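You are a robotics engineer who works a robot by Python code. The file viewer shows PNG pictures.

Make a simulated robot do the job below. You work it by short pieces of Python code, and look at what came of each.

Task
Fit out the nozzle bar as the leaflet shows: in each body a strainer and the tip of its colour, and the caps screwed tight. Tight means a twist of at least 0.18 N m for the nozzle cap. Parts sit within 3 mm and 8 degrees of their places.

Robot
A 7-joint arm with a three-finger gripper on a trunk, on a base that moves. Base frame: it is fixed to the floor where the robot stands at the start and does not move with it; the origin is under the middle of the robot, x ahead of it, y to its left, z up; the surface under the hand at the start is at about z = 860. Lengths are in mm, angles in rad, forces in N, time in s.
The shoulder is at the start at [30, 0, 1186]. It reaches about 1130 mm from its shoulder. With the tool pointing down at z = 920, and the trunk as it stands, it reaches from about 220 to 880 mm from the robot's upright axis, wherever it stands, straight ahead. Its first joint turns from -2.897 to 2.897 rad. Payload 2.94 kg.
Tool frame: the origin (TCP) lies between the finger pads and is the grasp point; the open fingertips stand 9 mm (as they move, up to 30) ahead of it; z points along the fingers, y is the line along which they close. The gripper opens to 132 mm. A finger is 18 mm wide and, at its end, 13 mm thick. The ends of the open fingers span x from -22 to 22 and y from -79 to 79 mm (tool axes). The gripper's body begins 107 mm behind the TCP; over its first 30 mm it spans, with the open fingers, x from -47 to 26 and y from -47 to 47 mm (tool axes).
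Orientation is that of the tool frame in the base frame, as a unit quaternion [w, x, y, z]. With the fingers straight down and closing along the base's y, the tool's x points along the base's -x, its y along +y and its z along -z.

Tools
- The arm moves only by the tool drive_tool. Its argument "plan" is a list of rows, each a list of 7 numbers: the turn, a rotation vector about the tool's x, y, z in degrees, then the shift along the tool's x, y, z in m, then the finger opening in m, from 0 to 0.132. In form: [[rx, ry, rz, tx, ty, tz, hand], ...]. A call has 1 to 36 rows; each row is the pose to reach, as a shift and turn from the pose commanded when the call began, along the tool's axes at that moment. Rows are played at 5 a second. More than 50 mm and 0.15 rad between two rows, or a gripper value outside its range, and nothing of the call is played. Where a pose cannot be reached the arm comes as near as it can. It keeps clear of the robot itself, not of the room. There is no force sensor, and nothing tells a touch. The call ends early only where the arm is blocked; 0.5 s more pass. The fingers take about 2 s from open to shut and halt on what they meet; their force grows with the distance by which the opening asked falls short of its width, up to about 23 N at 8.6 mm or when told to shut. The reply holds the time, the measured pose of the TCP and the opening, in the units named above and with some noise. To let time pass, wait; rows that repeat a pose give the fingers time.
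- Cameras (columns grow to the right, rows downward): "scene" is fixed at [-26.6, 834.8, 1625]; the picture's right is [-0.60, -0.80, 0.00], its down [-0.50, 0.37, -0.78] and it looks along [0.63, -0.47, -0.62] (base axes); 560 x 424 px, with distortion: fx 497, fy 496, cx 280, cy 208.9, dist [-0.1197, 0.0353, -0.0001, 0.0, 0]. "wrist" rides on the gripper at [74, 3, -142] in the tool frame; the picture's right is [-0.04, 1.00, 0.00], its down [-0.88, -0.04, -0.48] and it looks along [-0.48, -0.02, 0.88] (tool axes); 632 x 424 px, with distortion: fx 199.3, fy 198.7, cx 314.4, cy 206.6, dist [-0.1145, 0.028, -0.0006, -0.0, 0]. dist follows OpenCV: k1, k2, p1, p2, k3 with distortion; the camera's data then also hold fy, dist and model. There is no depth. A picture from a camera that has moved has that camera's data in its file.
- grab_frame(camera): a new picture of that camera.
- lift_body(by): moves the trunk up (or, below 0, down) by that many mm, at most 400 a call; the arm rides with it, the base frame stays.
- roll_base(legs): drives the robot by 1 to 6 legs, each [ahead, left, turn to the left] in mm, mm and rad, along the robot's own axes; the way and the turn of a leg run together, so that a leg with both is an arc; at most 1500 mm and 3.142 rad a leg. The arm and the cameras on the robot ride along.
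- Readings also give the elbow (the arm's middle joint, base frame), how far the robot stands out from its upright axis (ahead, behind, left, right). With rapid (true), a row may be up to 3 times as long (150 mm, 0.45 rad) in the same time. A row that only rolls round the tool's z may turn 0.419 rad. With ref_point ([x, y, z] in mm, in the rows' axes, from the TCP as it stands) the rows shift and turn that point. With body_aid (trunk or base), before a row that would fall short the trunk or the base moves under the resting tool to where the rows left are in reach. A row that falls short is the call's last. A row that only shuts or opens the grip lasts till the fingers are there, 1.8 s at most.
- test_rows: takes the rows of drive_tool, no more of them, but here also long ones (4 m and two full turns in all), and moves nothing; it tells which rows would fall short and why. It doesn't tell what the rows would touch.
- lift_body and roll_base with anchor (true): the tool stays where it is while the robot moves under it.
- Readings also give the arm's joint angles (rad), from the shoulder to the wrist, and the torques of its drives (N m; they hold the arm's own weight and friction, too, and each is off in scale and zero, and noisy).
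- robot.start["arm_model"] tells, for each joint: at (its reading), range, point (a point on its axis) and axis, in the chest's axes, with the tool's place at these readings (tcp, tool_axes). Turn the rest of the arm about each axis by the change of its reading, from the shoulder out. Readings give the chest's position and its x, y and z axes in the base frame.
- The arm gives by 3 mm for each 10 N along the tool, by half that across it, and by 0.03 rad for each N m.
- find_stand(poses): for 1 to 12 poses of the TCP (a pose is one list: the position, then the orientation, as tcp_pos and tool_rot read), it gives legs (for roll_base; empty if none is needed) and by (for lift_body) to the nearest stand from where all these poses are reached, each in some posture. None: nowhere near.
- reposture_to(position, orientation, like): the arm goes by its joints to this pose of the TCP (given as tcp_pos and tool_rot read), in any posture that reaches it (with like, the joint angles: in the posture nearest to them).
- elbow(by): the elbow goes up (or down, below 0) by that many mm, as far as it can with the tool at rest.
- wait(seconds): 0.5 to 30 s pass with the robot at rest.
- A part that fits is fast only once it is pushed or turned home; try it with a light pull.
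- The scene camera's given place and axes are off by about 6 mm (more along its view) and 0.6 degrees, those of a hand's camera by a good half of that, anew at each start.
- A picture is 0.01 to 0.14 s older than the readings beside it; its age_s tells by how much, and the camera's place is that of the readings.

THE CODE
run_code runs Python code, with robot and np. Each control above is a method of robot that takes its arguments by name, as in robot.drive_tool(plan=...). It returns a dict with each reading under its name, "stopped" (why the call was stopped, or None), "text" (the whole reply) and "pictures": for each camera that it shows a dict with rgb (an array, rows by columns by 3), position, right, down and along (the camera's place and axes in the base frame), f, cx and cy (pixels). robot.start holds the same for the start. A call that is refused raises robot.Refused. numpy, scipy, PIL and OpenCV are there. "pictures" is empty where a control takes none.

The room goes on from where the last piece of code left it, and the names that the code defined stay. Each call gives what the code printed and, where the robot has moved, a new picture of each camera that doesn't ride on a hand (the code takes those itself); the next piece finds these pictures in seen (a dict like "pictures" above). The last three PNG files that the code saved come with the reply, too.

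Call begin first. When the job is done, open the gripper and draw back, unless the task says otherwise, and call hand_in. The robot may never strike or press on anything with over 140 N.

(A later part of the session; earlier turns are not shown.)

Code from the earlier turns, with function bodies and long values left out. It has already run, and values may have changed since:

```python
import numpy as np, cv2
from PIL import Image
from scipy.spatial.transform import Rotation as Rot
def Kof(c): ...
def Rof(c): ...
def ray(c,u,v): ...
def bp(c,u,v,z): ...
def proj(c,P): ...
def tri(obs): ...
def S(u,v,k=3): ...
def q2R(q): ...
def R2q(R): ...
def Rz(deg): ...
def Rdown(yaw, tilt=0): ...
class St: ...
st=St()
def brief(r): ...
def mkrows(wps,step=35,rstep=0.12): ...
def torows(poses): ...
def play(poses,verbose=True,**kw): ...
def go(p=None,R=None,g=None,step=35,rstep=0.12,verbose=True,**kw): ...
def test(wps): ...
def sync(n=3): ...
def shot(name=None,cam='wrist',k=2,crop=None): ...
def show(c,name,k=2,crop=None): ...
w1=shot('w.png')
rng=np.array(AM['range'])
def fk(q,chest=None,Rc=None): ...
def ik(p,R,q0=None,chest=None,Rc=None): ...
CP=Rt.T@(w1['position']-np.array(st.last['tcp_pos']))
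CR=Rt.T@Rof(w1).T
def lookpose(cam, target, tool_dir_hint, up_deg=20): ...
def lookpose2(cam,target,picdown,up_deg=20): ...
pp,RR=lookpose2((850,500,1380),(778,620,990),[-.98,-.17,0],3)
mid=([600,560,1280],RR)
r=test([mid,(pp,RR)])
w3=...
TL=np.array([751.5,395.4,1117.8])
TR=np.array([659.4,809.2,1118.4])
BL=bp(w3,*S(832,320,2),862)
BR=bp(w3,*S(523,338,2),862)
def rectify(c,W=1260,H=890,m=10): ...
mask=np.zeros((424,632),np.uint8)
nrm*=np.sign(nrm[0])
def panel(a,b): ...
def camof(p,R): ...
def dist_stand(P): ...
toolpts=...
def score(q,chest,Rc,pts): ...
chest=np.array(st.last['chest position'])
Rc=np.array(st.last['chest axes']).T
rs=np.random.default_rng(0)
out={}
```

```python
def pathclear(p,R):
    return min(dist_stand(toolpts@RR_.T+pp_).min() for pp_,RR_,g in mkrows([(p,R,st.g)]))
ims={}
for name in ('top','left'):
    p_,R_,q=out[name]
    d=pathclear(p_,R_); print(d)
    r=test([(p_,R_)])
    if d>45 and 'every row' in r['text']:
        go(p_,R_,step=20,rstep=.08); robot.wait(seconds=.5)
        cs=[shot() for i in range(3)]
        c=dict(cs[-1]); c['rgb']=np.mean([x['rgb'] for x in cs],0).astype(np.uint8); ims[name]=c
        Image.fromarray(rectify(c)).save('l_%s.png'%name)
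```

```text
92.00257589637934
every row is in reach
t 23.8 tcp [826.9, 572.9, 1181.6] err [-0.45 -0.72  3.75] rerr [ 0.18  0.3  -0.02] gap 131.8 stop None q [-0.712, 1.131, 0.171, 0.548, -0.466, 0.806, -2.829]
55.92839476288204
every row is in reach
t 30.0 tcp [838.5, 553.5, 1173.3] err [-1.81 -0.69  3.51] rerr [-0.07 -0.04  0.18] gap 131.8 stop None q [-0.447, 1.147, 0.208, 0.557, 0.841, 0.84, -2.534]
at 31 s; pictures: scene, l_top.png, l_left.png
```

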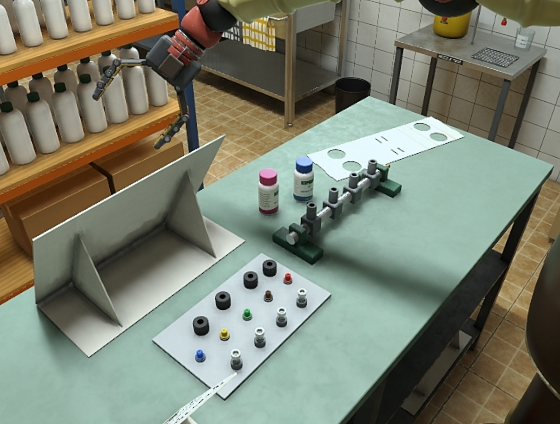

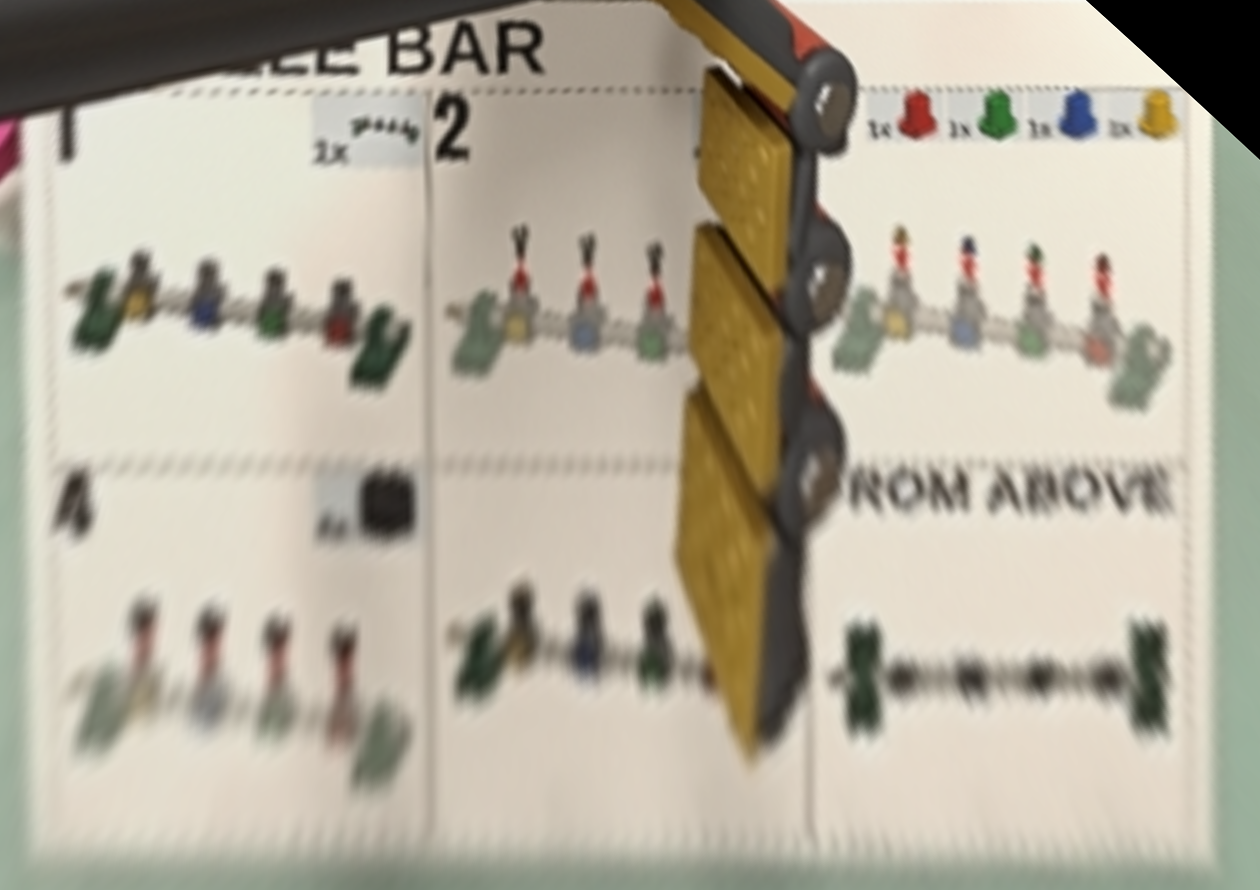

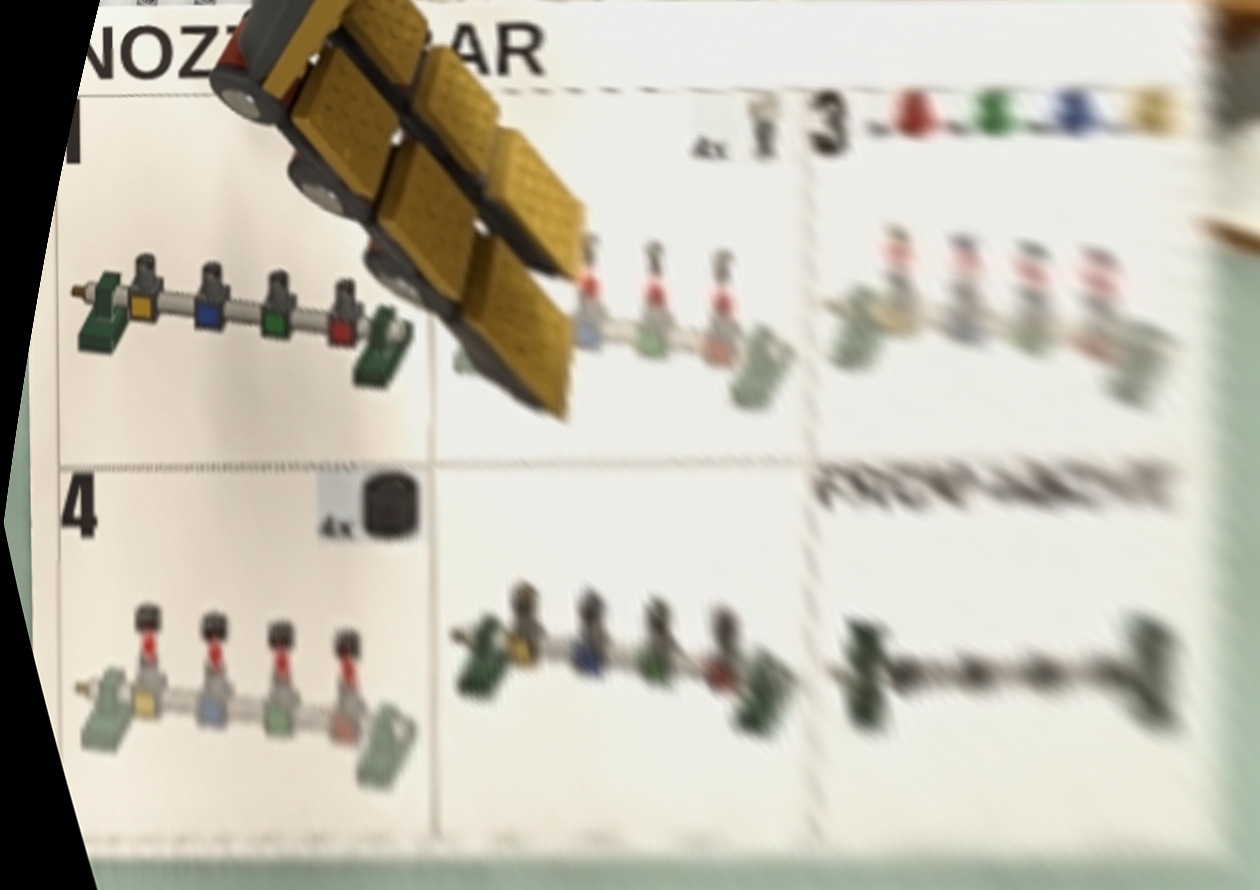

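```python
go(st.p+[-20,-40,70],step=25)
Rv=Rdown(185,-25)
print(Rv[:,2],pathclear([760,300,1240],Rv))
r=test([([760,300,1240],Rv),([740,200,1130],Rv)])
if 'every row' in r['text']:
    go([760,300,1240],Rv); go([740,200,1130],Rv)
    w4=shot('w.png')
```

```text
t 32.0 tcp [818.3, 513.2, 1241.9] err [-2.01 -0.99  2.11] rerr [-0.05 -0.14  0.1 ] gap 131.8 stop None q [-0.412, 0.906, 0.304, 0.726, 0.866, 0.848, -2.588]
[-0.42 -0.04 -0.91] 68.57469566927156
would fall short: row 1, 2 (row 1: the arm is stretched; short by 110.0 mm and 0.559 rad; another posture of the arm reaches the last pose; with body_aid the robot looks for a place from which the rows are in reach)
at 32 s; pictures: scene
```

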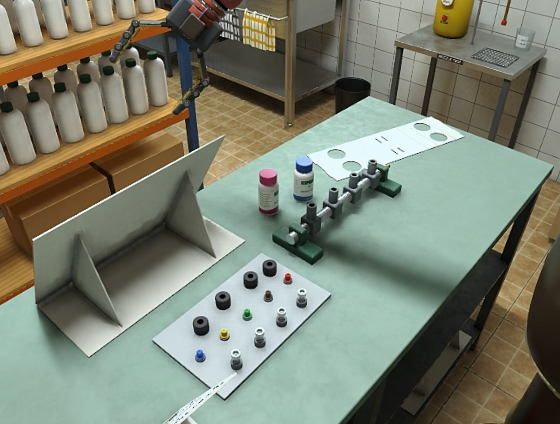

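```python
Rv=Rdown(170,0)
print(Rv[:,2],pathclear([690,280,1240],Rv))
r=test([([690,280,1240],Rv),([700,190,1080],Rv)])
if 'every row' in r['text']:
    go([690,280,1240],Rv); go([700,190,1080],Rv)
    w4=shot('w.png')
```

```text
[ 0.  0. -1.] 63.16938891230142
every row is in reach
t 34.2 tcp [687.8, 279.0, 1242.8] err [-2.2 -1.   2.8] rerr [ 0.1  -0.12 -0.1 ] gap 131.8 stop None q [-0.4, 0.531, 0.382, 1.121, 0.0, 1.098, -2.566]
t 36.8 tcp [701.1, 190.1, 1080.7] err [1.1 0.1 0.7] rerr [-0.12 -0.1  -0.1 ] gap 131.8 stop None q [-0.276, 0.635, 0.506, 1.162, -0.002, 0.829, -2.688]
at 37 s; pictures: scene, w.png
```

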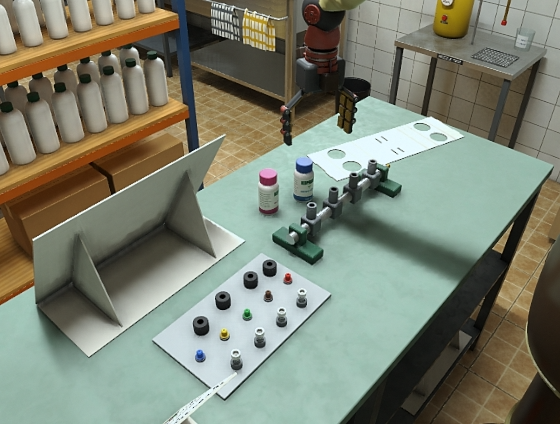

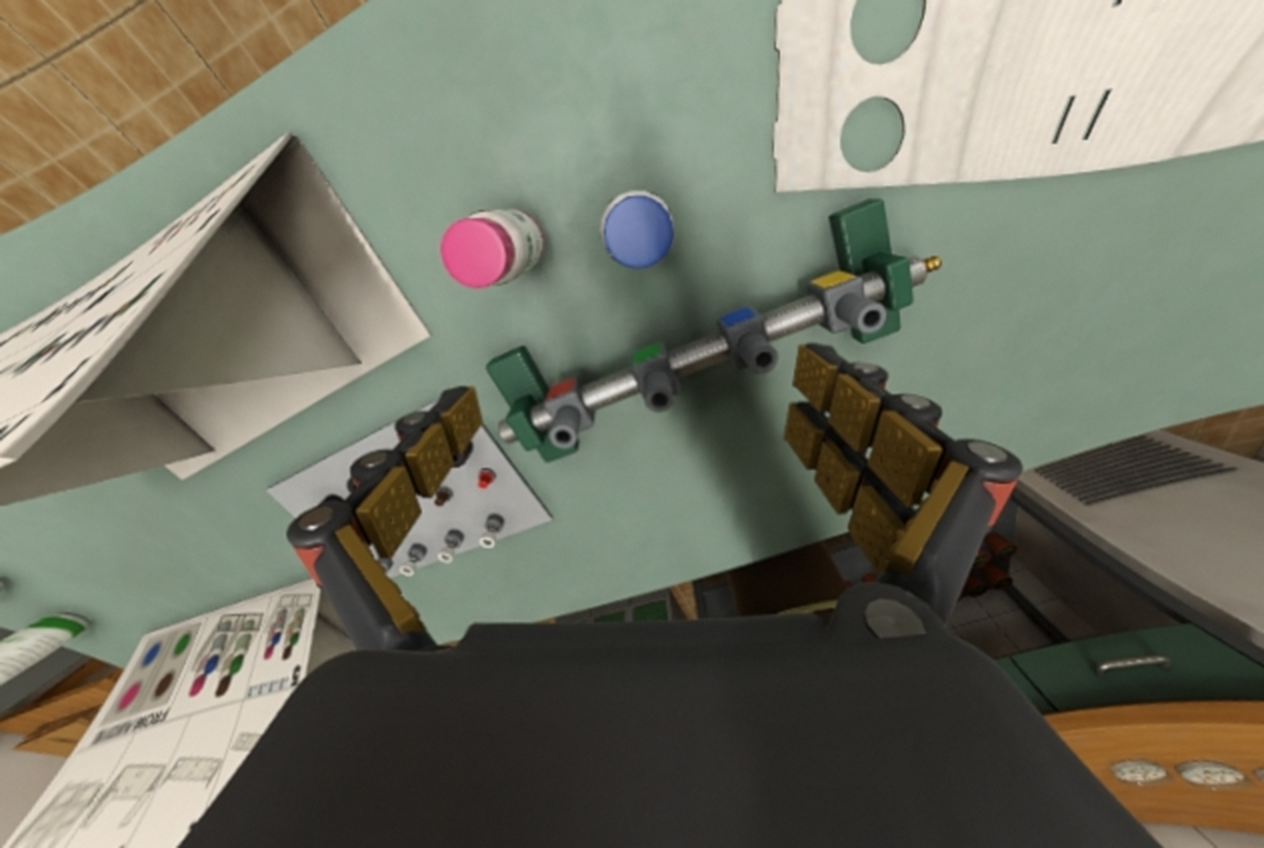

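```python
r=test([([600,190,1200],Rdown(170)),([300,380,1250],Rdown(170))])
if 'every row' in r['text']:
    go([600,190,1200],Rdown(170)); go([300,380,1250],Rdown(170))
    w5=shot('w.png')
```

```text
every row is in reach
t 38.2 tcp [600.0, 190.8, 1200.6] err [0.  0.8 0.6] rerr [-0.14 -0.33 -0.1 ] gap 131.8 stop None q [-0.321, 0.267, 0.541, 1.459, -0.003, 0.866, -2.642]
t 40.9 tcp [299.1, 379.2, 1251.1] err [-0.9 -0.8  1.1] rerr [-0.26 -0.32 -0.33] gap 131.8 stop None q [-0.956, -0.087, 0.581, 1.803, -0.009, 0.84, -2.004]
at 41 s; pictures: scene, w.png
```

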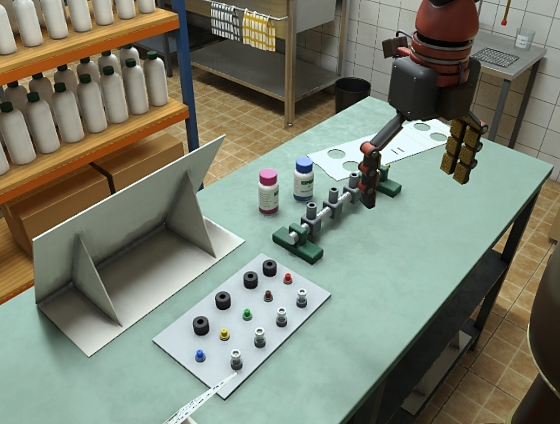

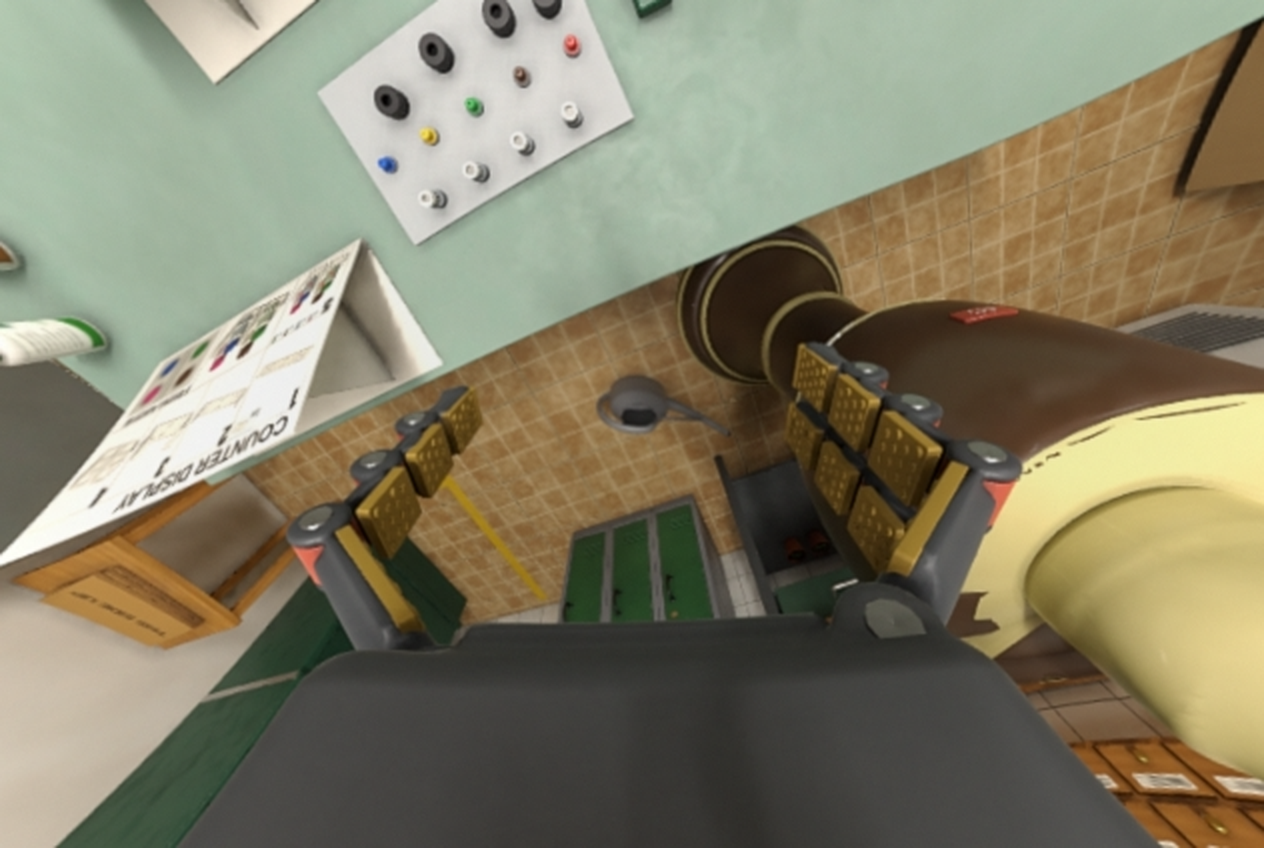

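```python
tgt=np.array([-5,100]);ds=[]
for u,v in [(728,432),(700,415),(665,395),(650,378)]:
    for z in (20,150,300):
        P=bp(w5,*S(u,v,2),z); ds.append(np.linalg.norm(P[:2]-tgt)); print(P,round(ds[-1]))
print(tri([(w1,*S(858,75,2)),(w5,*S(638,418,2))]))
```

```text
[-518.05  149.83   20.  ] 515
[-433.98  170.15  150.  ] 435
[-336.98  193.61  300.  ] 345
[-414.78  250.6    20.  ] 437
[-340.48  261.39  150.  ] 372
[-254.75  273.84  300.  ] 304
[-298.41  369.76   20.  ] 399
[-235.12  369.29  150.  ] 354
[-162.09  368.73  300.  ] 311
[-216.61  411.89   20.  ] 377
[-161.05  407.42  150.  ] 345
[-96.95 402.27 300.  ] 316
(array([106.06, 410.74, 866.48]), [array([ 7.7, -3.9]), array([-0.6, -6.3])])
at 41 s; pictures: none, as the robot has not moved
```

```python
go([480,300,1250],Rdown(90)); go([480,250,1250],Rdown(11))
r=robot.roll_base(legs=[[-8,90,0]]); print(r['text'])
r=robot.lift_body(by=-130); print(r['text'])
print(sync(3))
```

```text
t 44.0 tcp [479.7, 298.9, 1253.2] err [-0.3 -1.1  3.2] rerr [-0.08 -0.08  0.08] gap 131.8 stop None q [-0.586, 0.084, 0.538, 1.616, -0.002, 0.901, -0.984]
t 46.8 tcp [478.7, 249.7, 1251.3] err [-1.3 -0.3  1.3] rerr [ 0.   -0.   -0.33] gap 131.8 stop None q [-0.504, 0.024, 0.553, 1.684, 0.003, 0.874, 0.316]
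clock: 48.6
tcp_pos: [471.3, 338.5, 1252.0]
tool_rot: [0.0, -0.095, 0.995, 0.0]
finger_gap: 131.8
joint angles: [-0.504, 0.023, 0.553, 1.686, 0.002, 0.876, 0.311]
joint torques: [1.14, -29.92, -23.99, -7.14, -0.24, 0.03, 0.01]
elbow: [166.1, 165.6, 1751.9]
trunk travel left (down, up): [-430.0, 110.0]
robot x, y, heading: [-8.3, 91.3, -0.004]
stands out: [543.0, 275.0, 340.0, 270.0]
chest position: [-3.8, 93.9, 1364.3]
chest axes: [[1.0, -0.0001, -0.0035], [0.0001, 1.0, -0.0032], [0.0035, 0.0032, 1.0]]
clock: 50.9
tcp_pos: [470.7, 337.9, 1122.8]
tool_rot: [0.0, -0.095, 0.995, 0.0]
finger_gap: 131.8
joint angles: [-0.504, 0.021, 0.56, 1.677, 0.002, 0.878, 0.312]
joint torques: [0.79, -28.73, -24.7, -8.07, -0.21, 0.09, -0.02]
elbow: [163.5, 169.4, 1625.3]
trunk travel left (down, up): [-300.0, 240.0]
robot x, y, heading: [-8.3, 91.1, -0.004]
stands out: [543.0, 275.0, 340.0, 270.0]
chest position: [-2.9, 93.0, 1235.5]
chest axes: [[1.0, -0.0002, -0.0034], [0.0002, 1.0, -0.0025], [0.0034, 0.0025, 1.0]]
[[ 470.7  337.9 1122.3]
 [ 470.   338.8 1122.7]
 [ 470.   338.8 1122.6]]
at 52 s; pictures: scene
```

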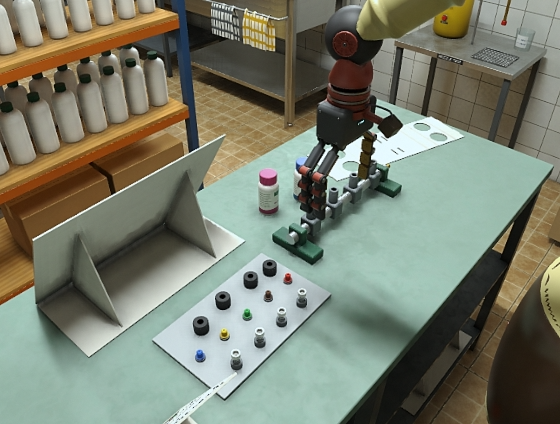

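```python
go([470,480,1050],Rdown(11))
wa=shot('w0.png')
go(g=0.03); robot.wait(seconds=.5)
go([480,480,960],Rdown(11))
wb=shot('w1.png')
sb=shot('s.png','scene',4,(120,120,400,400))
```

```text
t 54.6 tcp [469.6, 481.7, 1048.1] err [-0.4  1.7 -1.9] rerr [ 0.   0.  -0.1] gap 131.8 stop None q [-0.717, 0.281, 0.564, 1.468, 0.002, 0.824, 0.525]
t 57.3 tcp [471.0, 481.7, 1049.4] err [ 1.   1.7 -0.6] rerr [-0.01  0.11 -0.09] gap 29.3 stop None q [-0.717, 0.279, 0.562, 1.47, 0.002, 0.827, 0.525]
t 58.8 tcp [479.9, 481.0, 958.6] err [-0.1  1.  -1.4] rerr [-0.02  0.23 -0.22] gap 29.3 stop None q [-0.707, 0.403, 0.621, 1.426, 0.003, 0.688, 0.513]
at 59 s; pictures: scene, w0.png, w1.png, s.png
```

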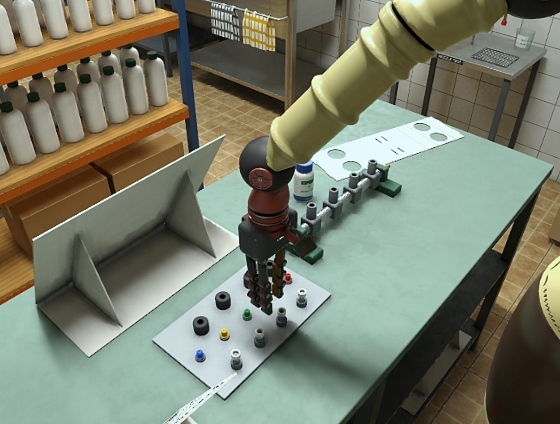

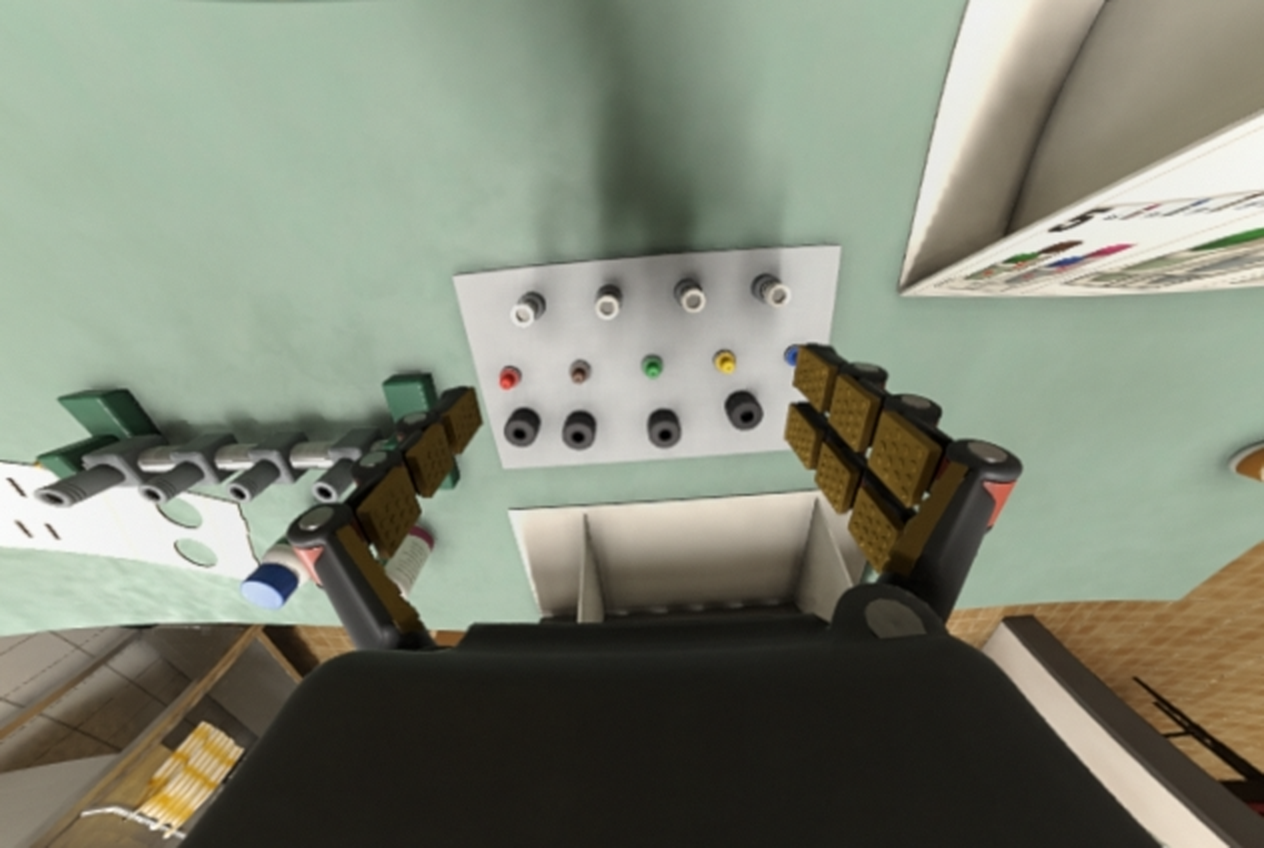

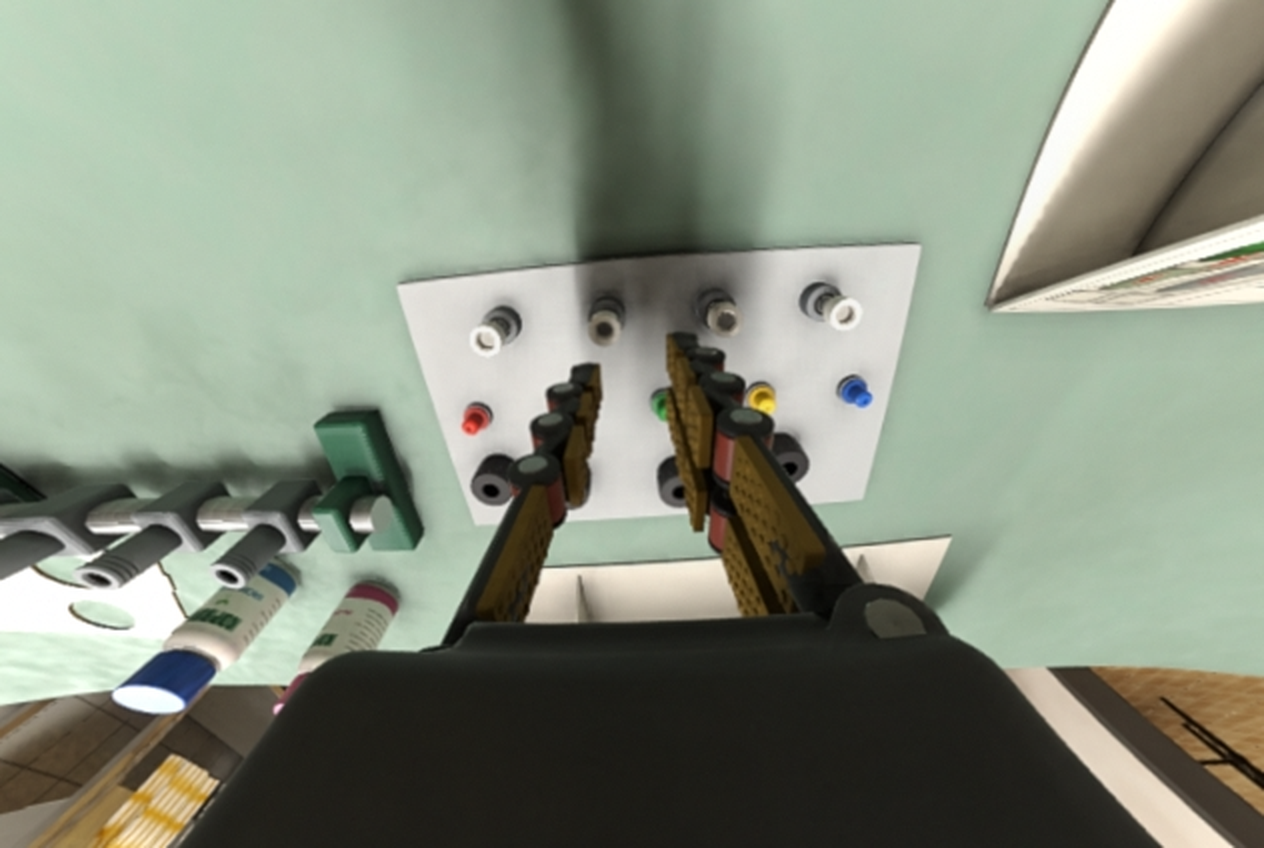

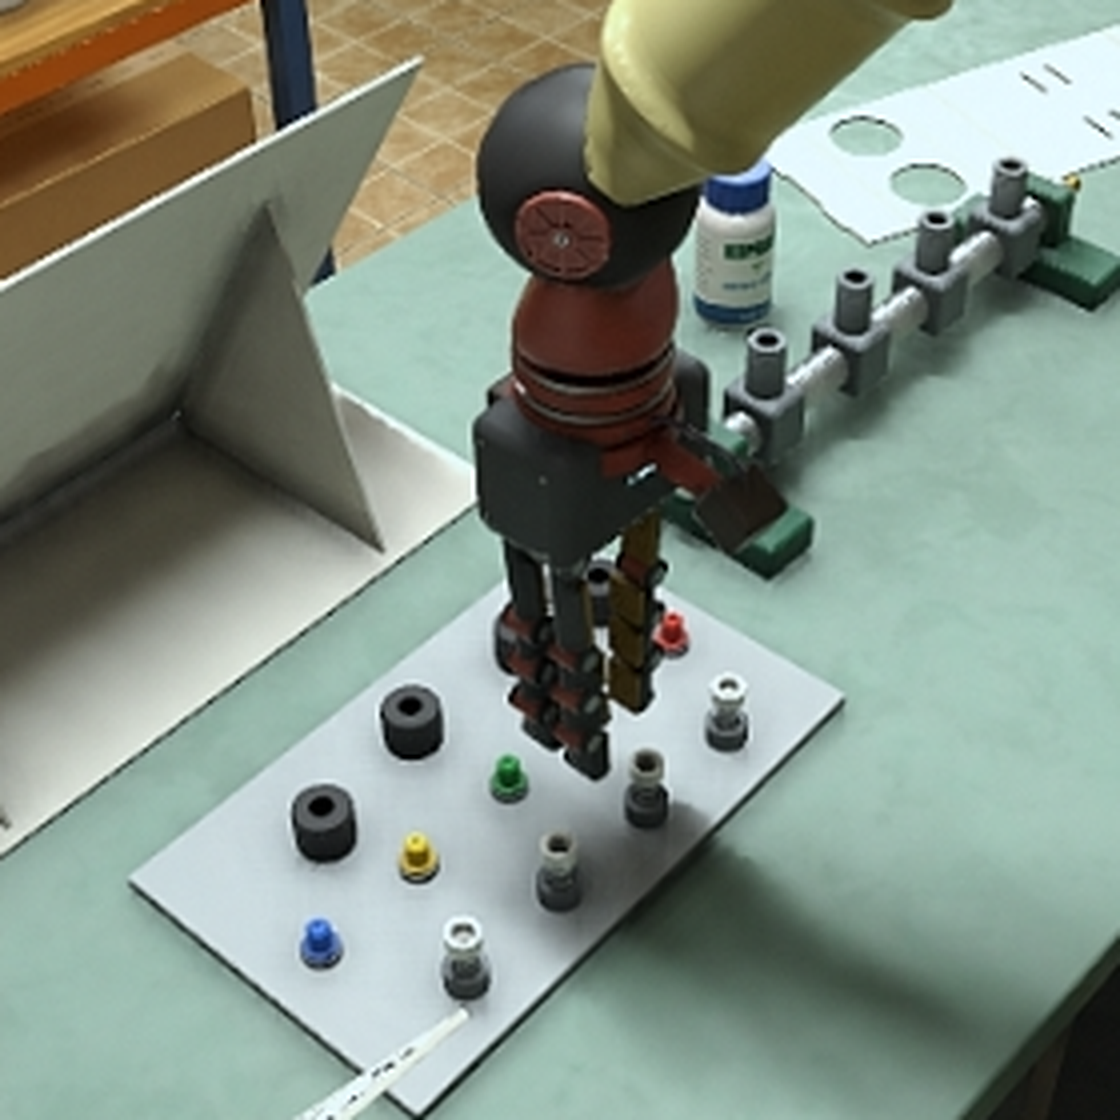

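```python
go([490,490,975],g=0.132); robot.wait(seconds=1)
def snap(n=3,settle=.5):
    if settle: r=robot.wait(seconds=settle); st.last=r
    rs_=[robot.grab_frame(camera='wrist') for i in range(n)]
    cs=[x['pictures']['wrist'] for x in rs_]
    c=dict(cs[-1]); c['rgb']=np.mean([x['rgb'] for x in cs],0).round().astype(np.uint8)
    c['allpos']=np.array([x['position'] for x in cs])
    c['position']=c['allpos'].mean(0)
    for k in('right','down','along'): c[k]=np.mean([x[k] for x in cs],0)
    c['cmd_p']=st.p.copy();c['cmd_R']=st.R.copy();c['tcp']=np.array(st.last['tcp_pos']);c['toolR']=q2R(st.last['tool_rot']);c['gap']=st.last['finger_gap'];c['q']=st.last['joint angles']
    return c
V=[]
for yaw in (11,-34,-79,-124):
    go([490,490,960],Rdown(yaw)); c=snap(); V.append(c); print(c['allpos'], c['toolR'].T@(c['position']-c['tcp']))
print(robot.grab_frame(camera='wrist').keys())
```

```text
t 60.3 tcp [488.7, 490.7, 974.1] err [-1.3  0.7 -0.9] rerr [ 0.09  0.24 -0.09] gap 113.4 stop None q [-0.707, 0.414, 0.595, 1.396, 0.003, 0.731, 0.513]
t 62.1 tcp [488.4, 491.5, 958.7] err [-1.6  1.5 -1.3] rerr [-0.02  0.23 -0.09] gap 131.3 stop None q [-0.709, 0.436, 0.604, 1.389, 0.003, 0.709, 0.515]
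[[ 417.3  481.6 1101.2]
 [ 417.3  481.6 1101.2]
 [ 417.3  481.6 1101.2]] [  72.24    3.89 -142.21]
t 64.4 tcp [489.3, 490.9, 958.9] err [-0.7  0.9 -1.1] rerr [ 0.1   0.33 -0.19] gap 131.3 stop None q [-0.707, 0.436, 0.602, 1.389, 0.005, 0.71, 1.299]
[[ 431.1  533.7 1100.6]
 [ 431.1  533.7 1100.6]
 [ 431.1  533.7 1100.6]] [  72.39    3.18 -141.42]
t 66.7 tcp [489.5, 490.5, 959.2] err [-0.5  0.5 -0.8] rerr [-0.03  0.32 -0.04] gap 131.3 stop None q [-0.707, 0.436, 0.6, 1.391, 0.003, 0.712, 2.082]
[[ 478.3  564.  1101.5]
 [ 478.3  564.  1101.5]
 [ 478.3  564.  1101.5]] [  74.01    2.86 -142.39]
t 69.1 tcp [489.4, 490.5, 959.2] err [-0.6  0.5 -0.8] rerr [-0.05  0.1  -0.21] gap 131.3 stop None q [-0.709, 0.436, 0.6, 1.393, 0.0, 0.709, 2.876]
[[ 534.8  551.2 1102.4]
 [ 534.8  551.2 1102.4]
 [ 534.8  551.2 1102.4]] [  75.05    3.27 -143.47]
dict_keys(['stopped', 'text', 'taken', 'pictures'])
at 70 s; pictures: scene
```

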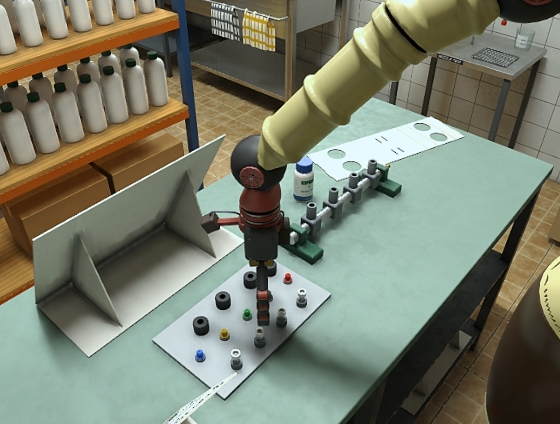

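```python
for yaw in (11,56,101,146,191):
    go([490,490,960],Rdown(yaw),verbose=False); c=snap(); V.append(c); print(yaw,c['tcp'],c['toolR'].T@(c['position']-c['tcp']))
go([490,490,1010],Rdown(191),verbose=False)
go([560,300,1050],Rdown(191),verbose=False)
VB=[]
for yaw in (191,146,101,56,11,-34,-79):
    go([650,140,1010],Rdown(yaw),verbose=False); c=snap(); VB.append(c); print(yaw,c['tcp'],c['toolR'].T@(c['position']-c['tcp']))
def montage(cs,name,k=1,ncol=3,crop=None):
    ims=[Image.fromarray(c['rgb'] if isinstance(c,dict) else c) for c in cs]
    if crop: ims=[i.crop(crop) for i in ims]
    ims=[i.resize((int(i.width*k),int(i.height*k)),Image.LANCZOS) for i in ims]
    w=max(i.width for i in ims);h=max(i.height for i in ims);nr=-(-len(ims)//ncol)
    M=Image.new('RGB',(w*ncol,h*nr))
    for j,i in enumerate(ims): M.paste(i,(w*(j%ncol),h*(j//ncol)))
    M.save(name)
montage(V,'m1.png',1,3,(50,20,600,330)); montage(VB,'m2.png',1,3,(50,20,600,330))
```

```text
11 [489.5 490.4 959.2] [  73.1     2.74 -141.89]
56 [489.7 491.3 959.4] [  73.1     2.28 -143.9 ]
101 [489.6 491.  959. ] [  74.99    2.08 -142.51]
146 [489.2 491.1 959.2] [  74.54    2.68 -142.85]
191 [488.4 491.3 960.1] [  74.71    3.71 -141.1 ]
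191 [ 587.8  248.6 1036.1] [  76.46    2.93 -141.09]
146 [ 588.9  248.6 1035.6] [  74.61    0.6  -142.17]
101 [ 588.1  250.8 1035.5] [  74.79    3.02 -142.53]
56 [ 589.4  250.1 1036. ] [  72.18    4.1  -142.47]
11 [ 589.5  249.1 1035.9] [  73.86    5.61 -141.81]
-34 [ 587.7  249.8 1036.5] [  74.01    4.12 -142.35]
-79 [ 588.   250.1 1035.7] [  74.28    3.02 -143.63]
at 105 s; pictures: scene, m1.png, m2.png
```

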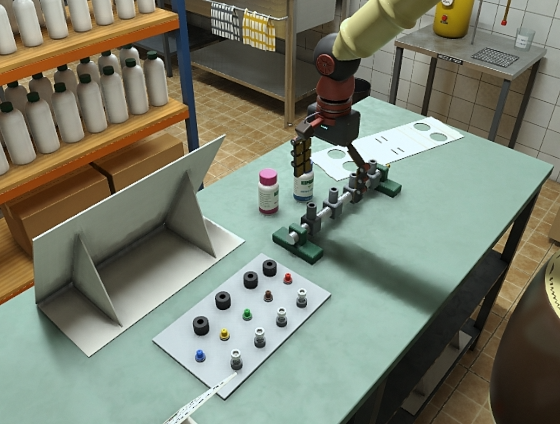

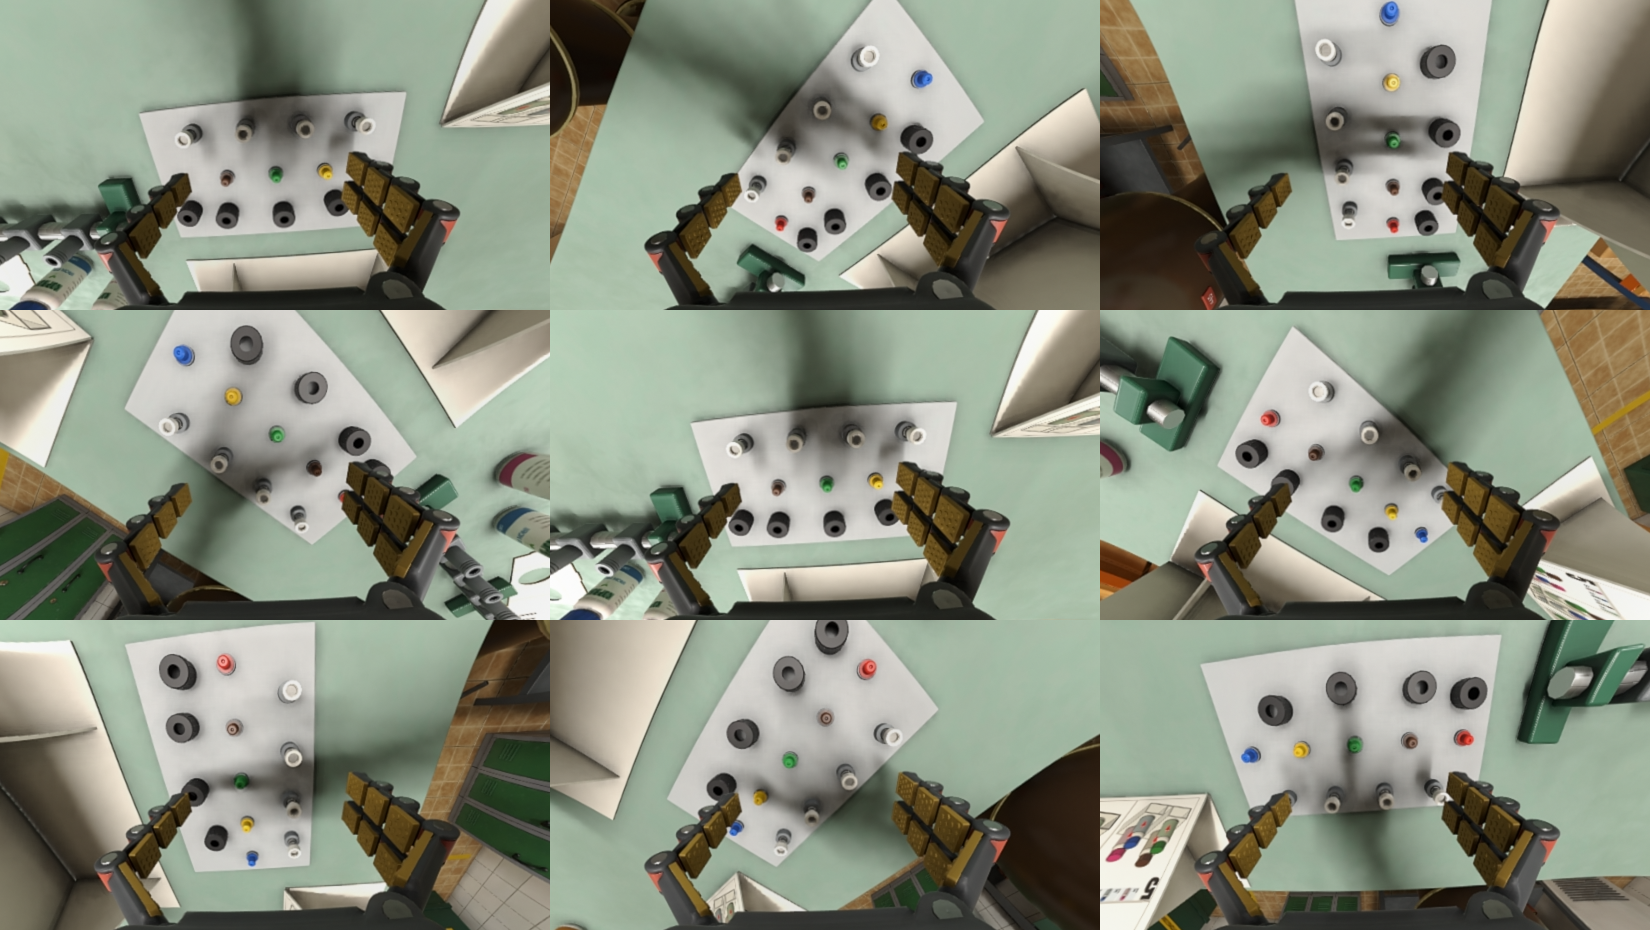

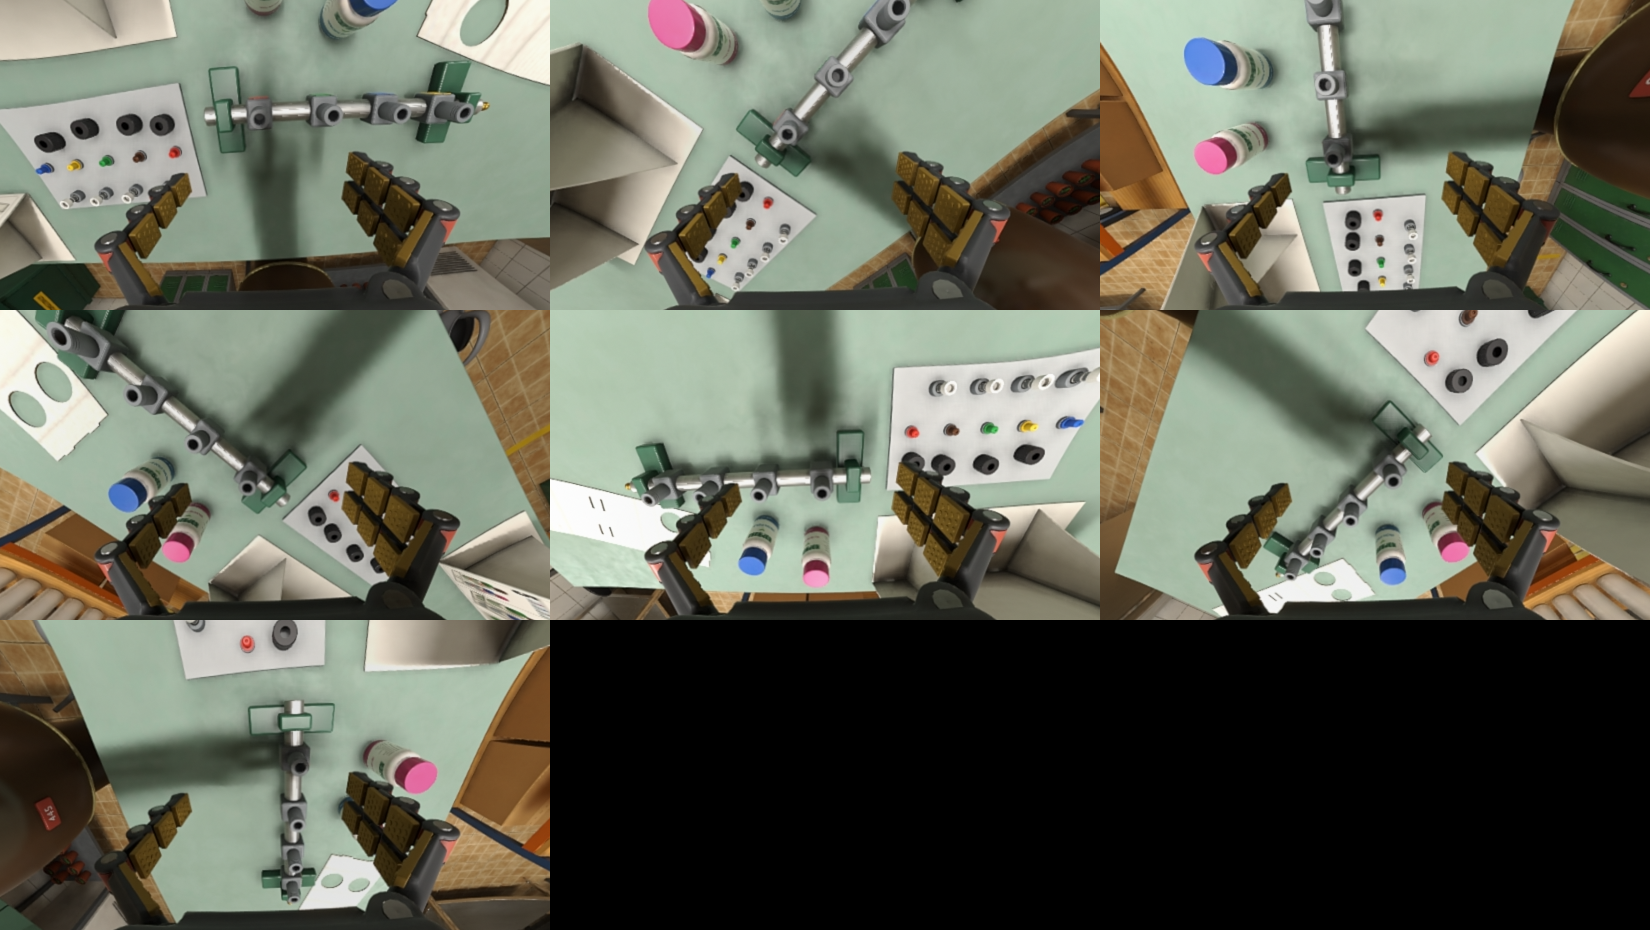

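```python
print(st.last['text'])
class Short(Exception): pass
def play(poses,verbose=True,tol=7,**kw):
    for i in range(0,len(poses),36):
        ch=poses[i:i+36]
        r=robot.drive_tool(plan=torows(ch),**kw)
        st.p,st.R,st.g=ch[-1]; st.last=r
        e=np.linalg.norm(np.array(r['tcp_pos'])-st.p); er=np.degrees(Rot.from_matrix(q2R(r['tool_rot'])@st.R.T).magnitude())
        if r['stopped'] or e>tol or er>2.5 or 'short' in r['text']:
            print('PROBLEM',e,er,r['text']); raise Short()
    if verbose: brief(r)
    return r
print(sync(4)); print(Rot.from_matrix(st.R@Rdown(-79).T).as_rotvec(degrees=True))
VB0=VB; VB=[]
for yaw in (-79,-34,11,56,101,146):
    go([650,140,1010],Rdown(yaw)); c=snap(); VB.append(c)
montage(VB,'m2.png',1,3,(50,20,600,330))
```

```text
clock: 104.6
tcp_pos: [588.0, 250.1, 1035.7]
tool_rot: [0.009, 0.641, 0.768, -0.007]
finger_gap: 131.3
joint angles: [-0.284, 0.307, 0.599, 1.482, -0.031, 0.752, 1.698]
joint torques: [0.97, -36.92, -26.59, -6.61, -0.31, 0.07, 0.01]
elbow: [279.6, 164.9, 1577.7]
trunk travel left (down, up): [-325.0, 215.0]
robot x, y, heading: [-8.3, 91.1, -0.004]
stands out: [686.0, 275.0, 295.0, 270.0]
chest position: [-2.3, 92.0, 1260.5]
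chest axes: [[1.0, -0.0002, -0.0048], [0.0002, 1.0, -0.0022], [0.0048, 0.0022, 1.0]]
[[ 588.1  250.2 1035.6]
 [ 588.1  250.2 1035.6]
 [ 588.1  250.2 1035.6]
 [ 588.1  250.2 1035.6]]
[-1.19 -0.36 -0.61]
t 108.0 tcp [649.1, 139.1, 1011.8] err [-0.9 -0.9  1.8] rerr [ 0.02 -0.16 -0.29] gap 131.3 stop None q [-0.077, 0.428, 0.572, 1.368, 0.002, 0.766, 1.461]
t 110.3 tcp [650.0, 139.2, 1010.5] err [ 0.  -0.8  0.5] rerr [-0.14 -0.08 -0.3 ] gap 131.3 stop None q [-0.077, 0.433, 0.571, 1.365, 0.0, 0.766, 0.675]
t 112.8 tcp [650.4, 140.3, 1010.2] err [0.4 0.3 0.2] rerr [ 0.   -0.    0.02] gap 131.3 stop None q [-0.079, 0.436, 0.569, 1.363, -0.002, 0.77, -0.113]
t 115.0 tcp [649.5, 139.6, 1009.6] err [-0.5 -0.4 -0.4] rerr [ 0.31 -0.09 -0.21] gap 131.3 stop None q [-0.077, 0.433, 0.569, 1.367, 0.007, 0.768, -0.902]
t 117.4 tcp [650.2, 140.2, 1011.3] err [0.2 0.2 1.3] rerr [-0.41  0.04 -0.13] gap 131.3 stop None q [-0.08, 0.433, 0.567, 1.368, -0.007, 0.77, -1.677]
t 119.7 tcp [651.5, 140.2, 1010.5] err [1.5 0.2 0.5] rerr [-0.25 -0.04 -0.19] gap 131.3 stop None q [-0.079, 0.438, 0.565, 1.365, -0.003, 0.77, -2.464]
at 120 s; pictures: scene, m2.png
```

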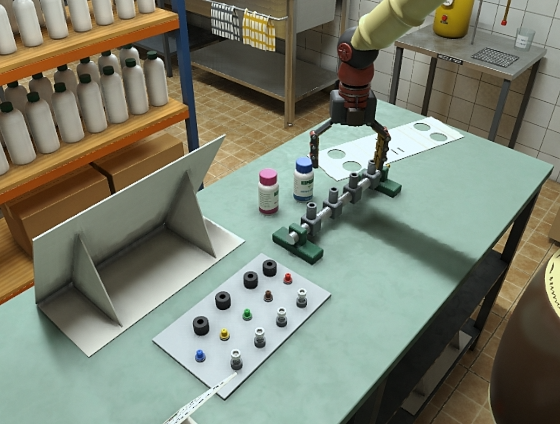

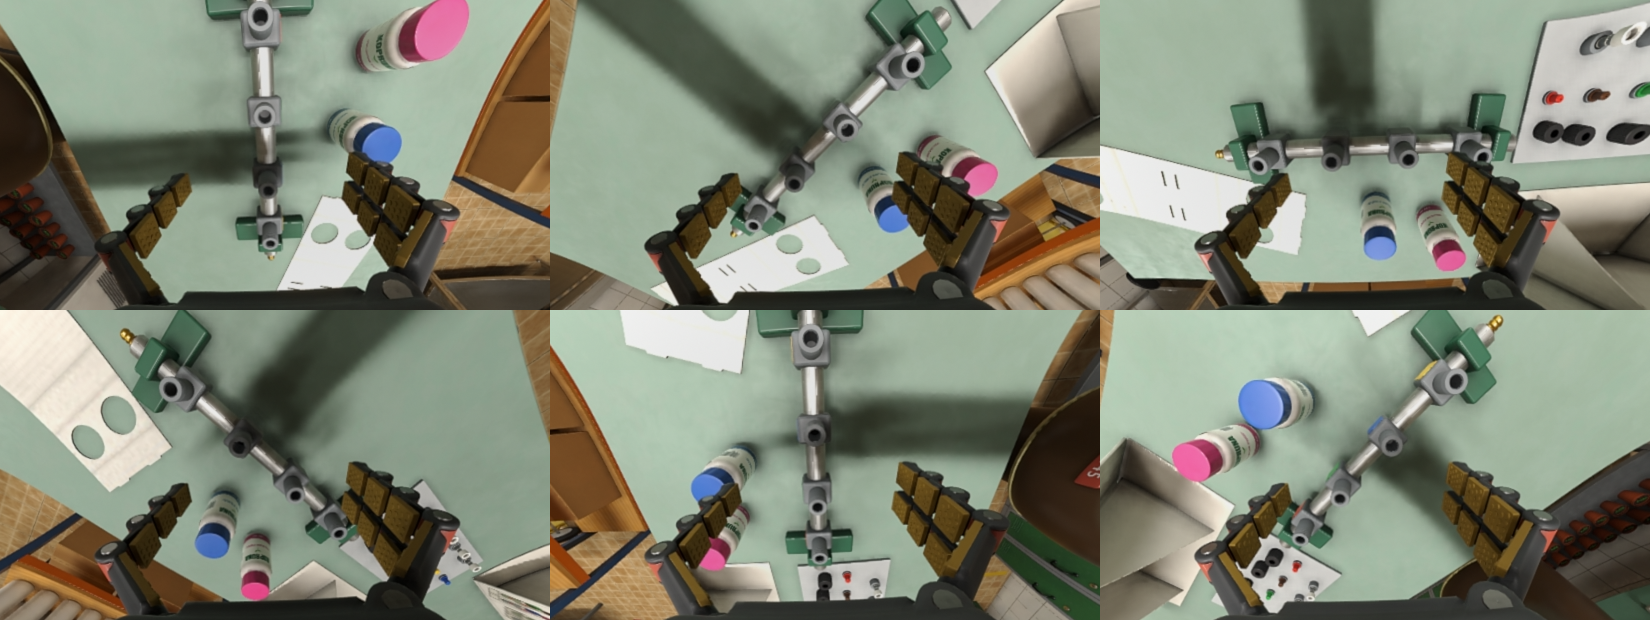

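```python
def ortho(c,P,half=20,res=0.2):
    n=int(round(2*half/res))+1
    a=np.linspace(-half,half,n); X,Y=np.meshgrid(a,a)   # col -> +x, row -> -y
    pts=np.stack([P[0]+X.ravel(),P[1]-Y.ravel(),np.full(X.size,P[2])],1)
    uv=proj(c,pts).reshape(n,n,2).astype(np.float32)
    return cv2.remap(c['rgb'],uv[...,0],uv[...,1],cv2.INTER_CUBIC)
o=np.array([50,20])
def M(j,u,v): return (u-550*(j%3)+50,v-310*(j//3)+20)
init={}
for n,obs in dict(s1=[(0,184,139),(5,1319,391),(6,291,690),(7,893,737)],s2=[(0,243,131),(5,1369,435),(6,293,758),(7,849,781)],s3=[(0,305,129),(1,822,110),(2,1335,119),(7,812,817)],s4=[(0,368,125),(1,870,56),(2,1325,49),(3,168,427)],
  c1=[(0,187,217),(6,174,671),(8,1473,692),(5,1248,456)],c2=[(0,226,219),(6,180,728),(8,1421,687),(7,788,673)],c3=[(0,283,218),(3,313,387),(8,1340,688),(7,740,734)],c4=[(2,1440,61),(3,246,343),(8,1271,710),(1,920,141)],
  red=[(5,1267,419),(6,224,662),(8,1469,739),(7,870,667)],brown=[(0,225,181),(6,233,729),(8,1412,742),(7,826,718)],green=[(0,276,177),(3,277,436),(8,1354,745),(2,1394,142)],yellow=[(0,327,174),(3,232,396),(8,1299,751),(2,1392,83)],blue=[(1,927,79),(3,180,353),(8,1246,756),(2,1391,11)]).items():
    P,res=tri([(V[j],*M(j,u,v)) for j,u,v in obs]); init[n]=P; print(n,P,np.abs(res).max())
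for n,obs in dict(b1=[(0,260,19),(1,914,64),(3,338,533),(4,820,559)],b2=[(0,265,117),(1,848,130),(2,1409,158),(3,295,494),(5,1341,498)],b3=[(0,267,191),(1,793,183),(2,1331,161),(3,237,446),(4,815,434),(5,1393,444)],b4=[(1,753,218),(2,1263,162),(3,168,389),(4,811,338),(5,1458,381)]).items():
    P,res=tri([(VB[j],*M(j,u,v)) for j,u,v in obs]); init[n]=P; print(n,P,np.abs(res).max())
montage([ortho(c,init[n]) for n in ('s1','s3','c3','green') for c in V],'m1.png',1,9)
montage([ortho(c,init[n]) for n in ('b1','b2','b3','b4') for c in VB],'m2.png',1,6)
```

```text
s1 [479.71 404.54 901.39] 2.4
s2 [465.14 465.13 900.37] 2.0
s3 [453.27 525.43 900.68] 2.9
s4 [440.   585.59 905.12] 3.3
c1 [589.48 401.96 891.51] 1.4
c2 [584.35 452.64 891.01] 1.8
c3 [572.78 527.44 890.36] 2.3
c4 [545.14 594.25 888.88] 1.4
red [544.61 387.18 885.7 ] 1.9
brown [531.1  447.46 885.23] 2.0
green [519.07 508.36 883.32] 2.0
yellow [504.95 567.91 884.15] 2.5
blue [491.91 627.22 884.94] 1.0
b1 [627.56 259.28 964.33] 3.3
b2 [642.33 183.26 959.13] 3.0
b3 [657.03 103.65 958.51] 2.4
b4 [671.01  24.67 951.79] 5.3
at 120 s; pictures: m1.png, m2.png
```

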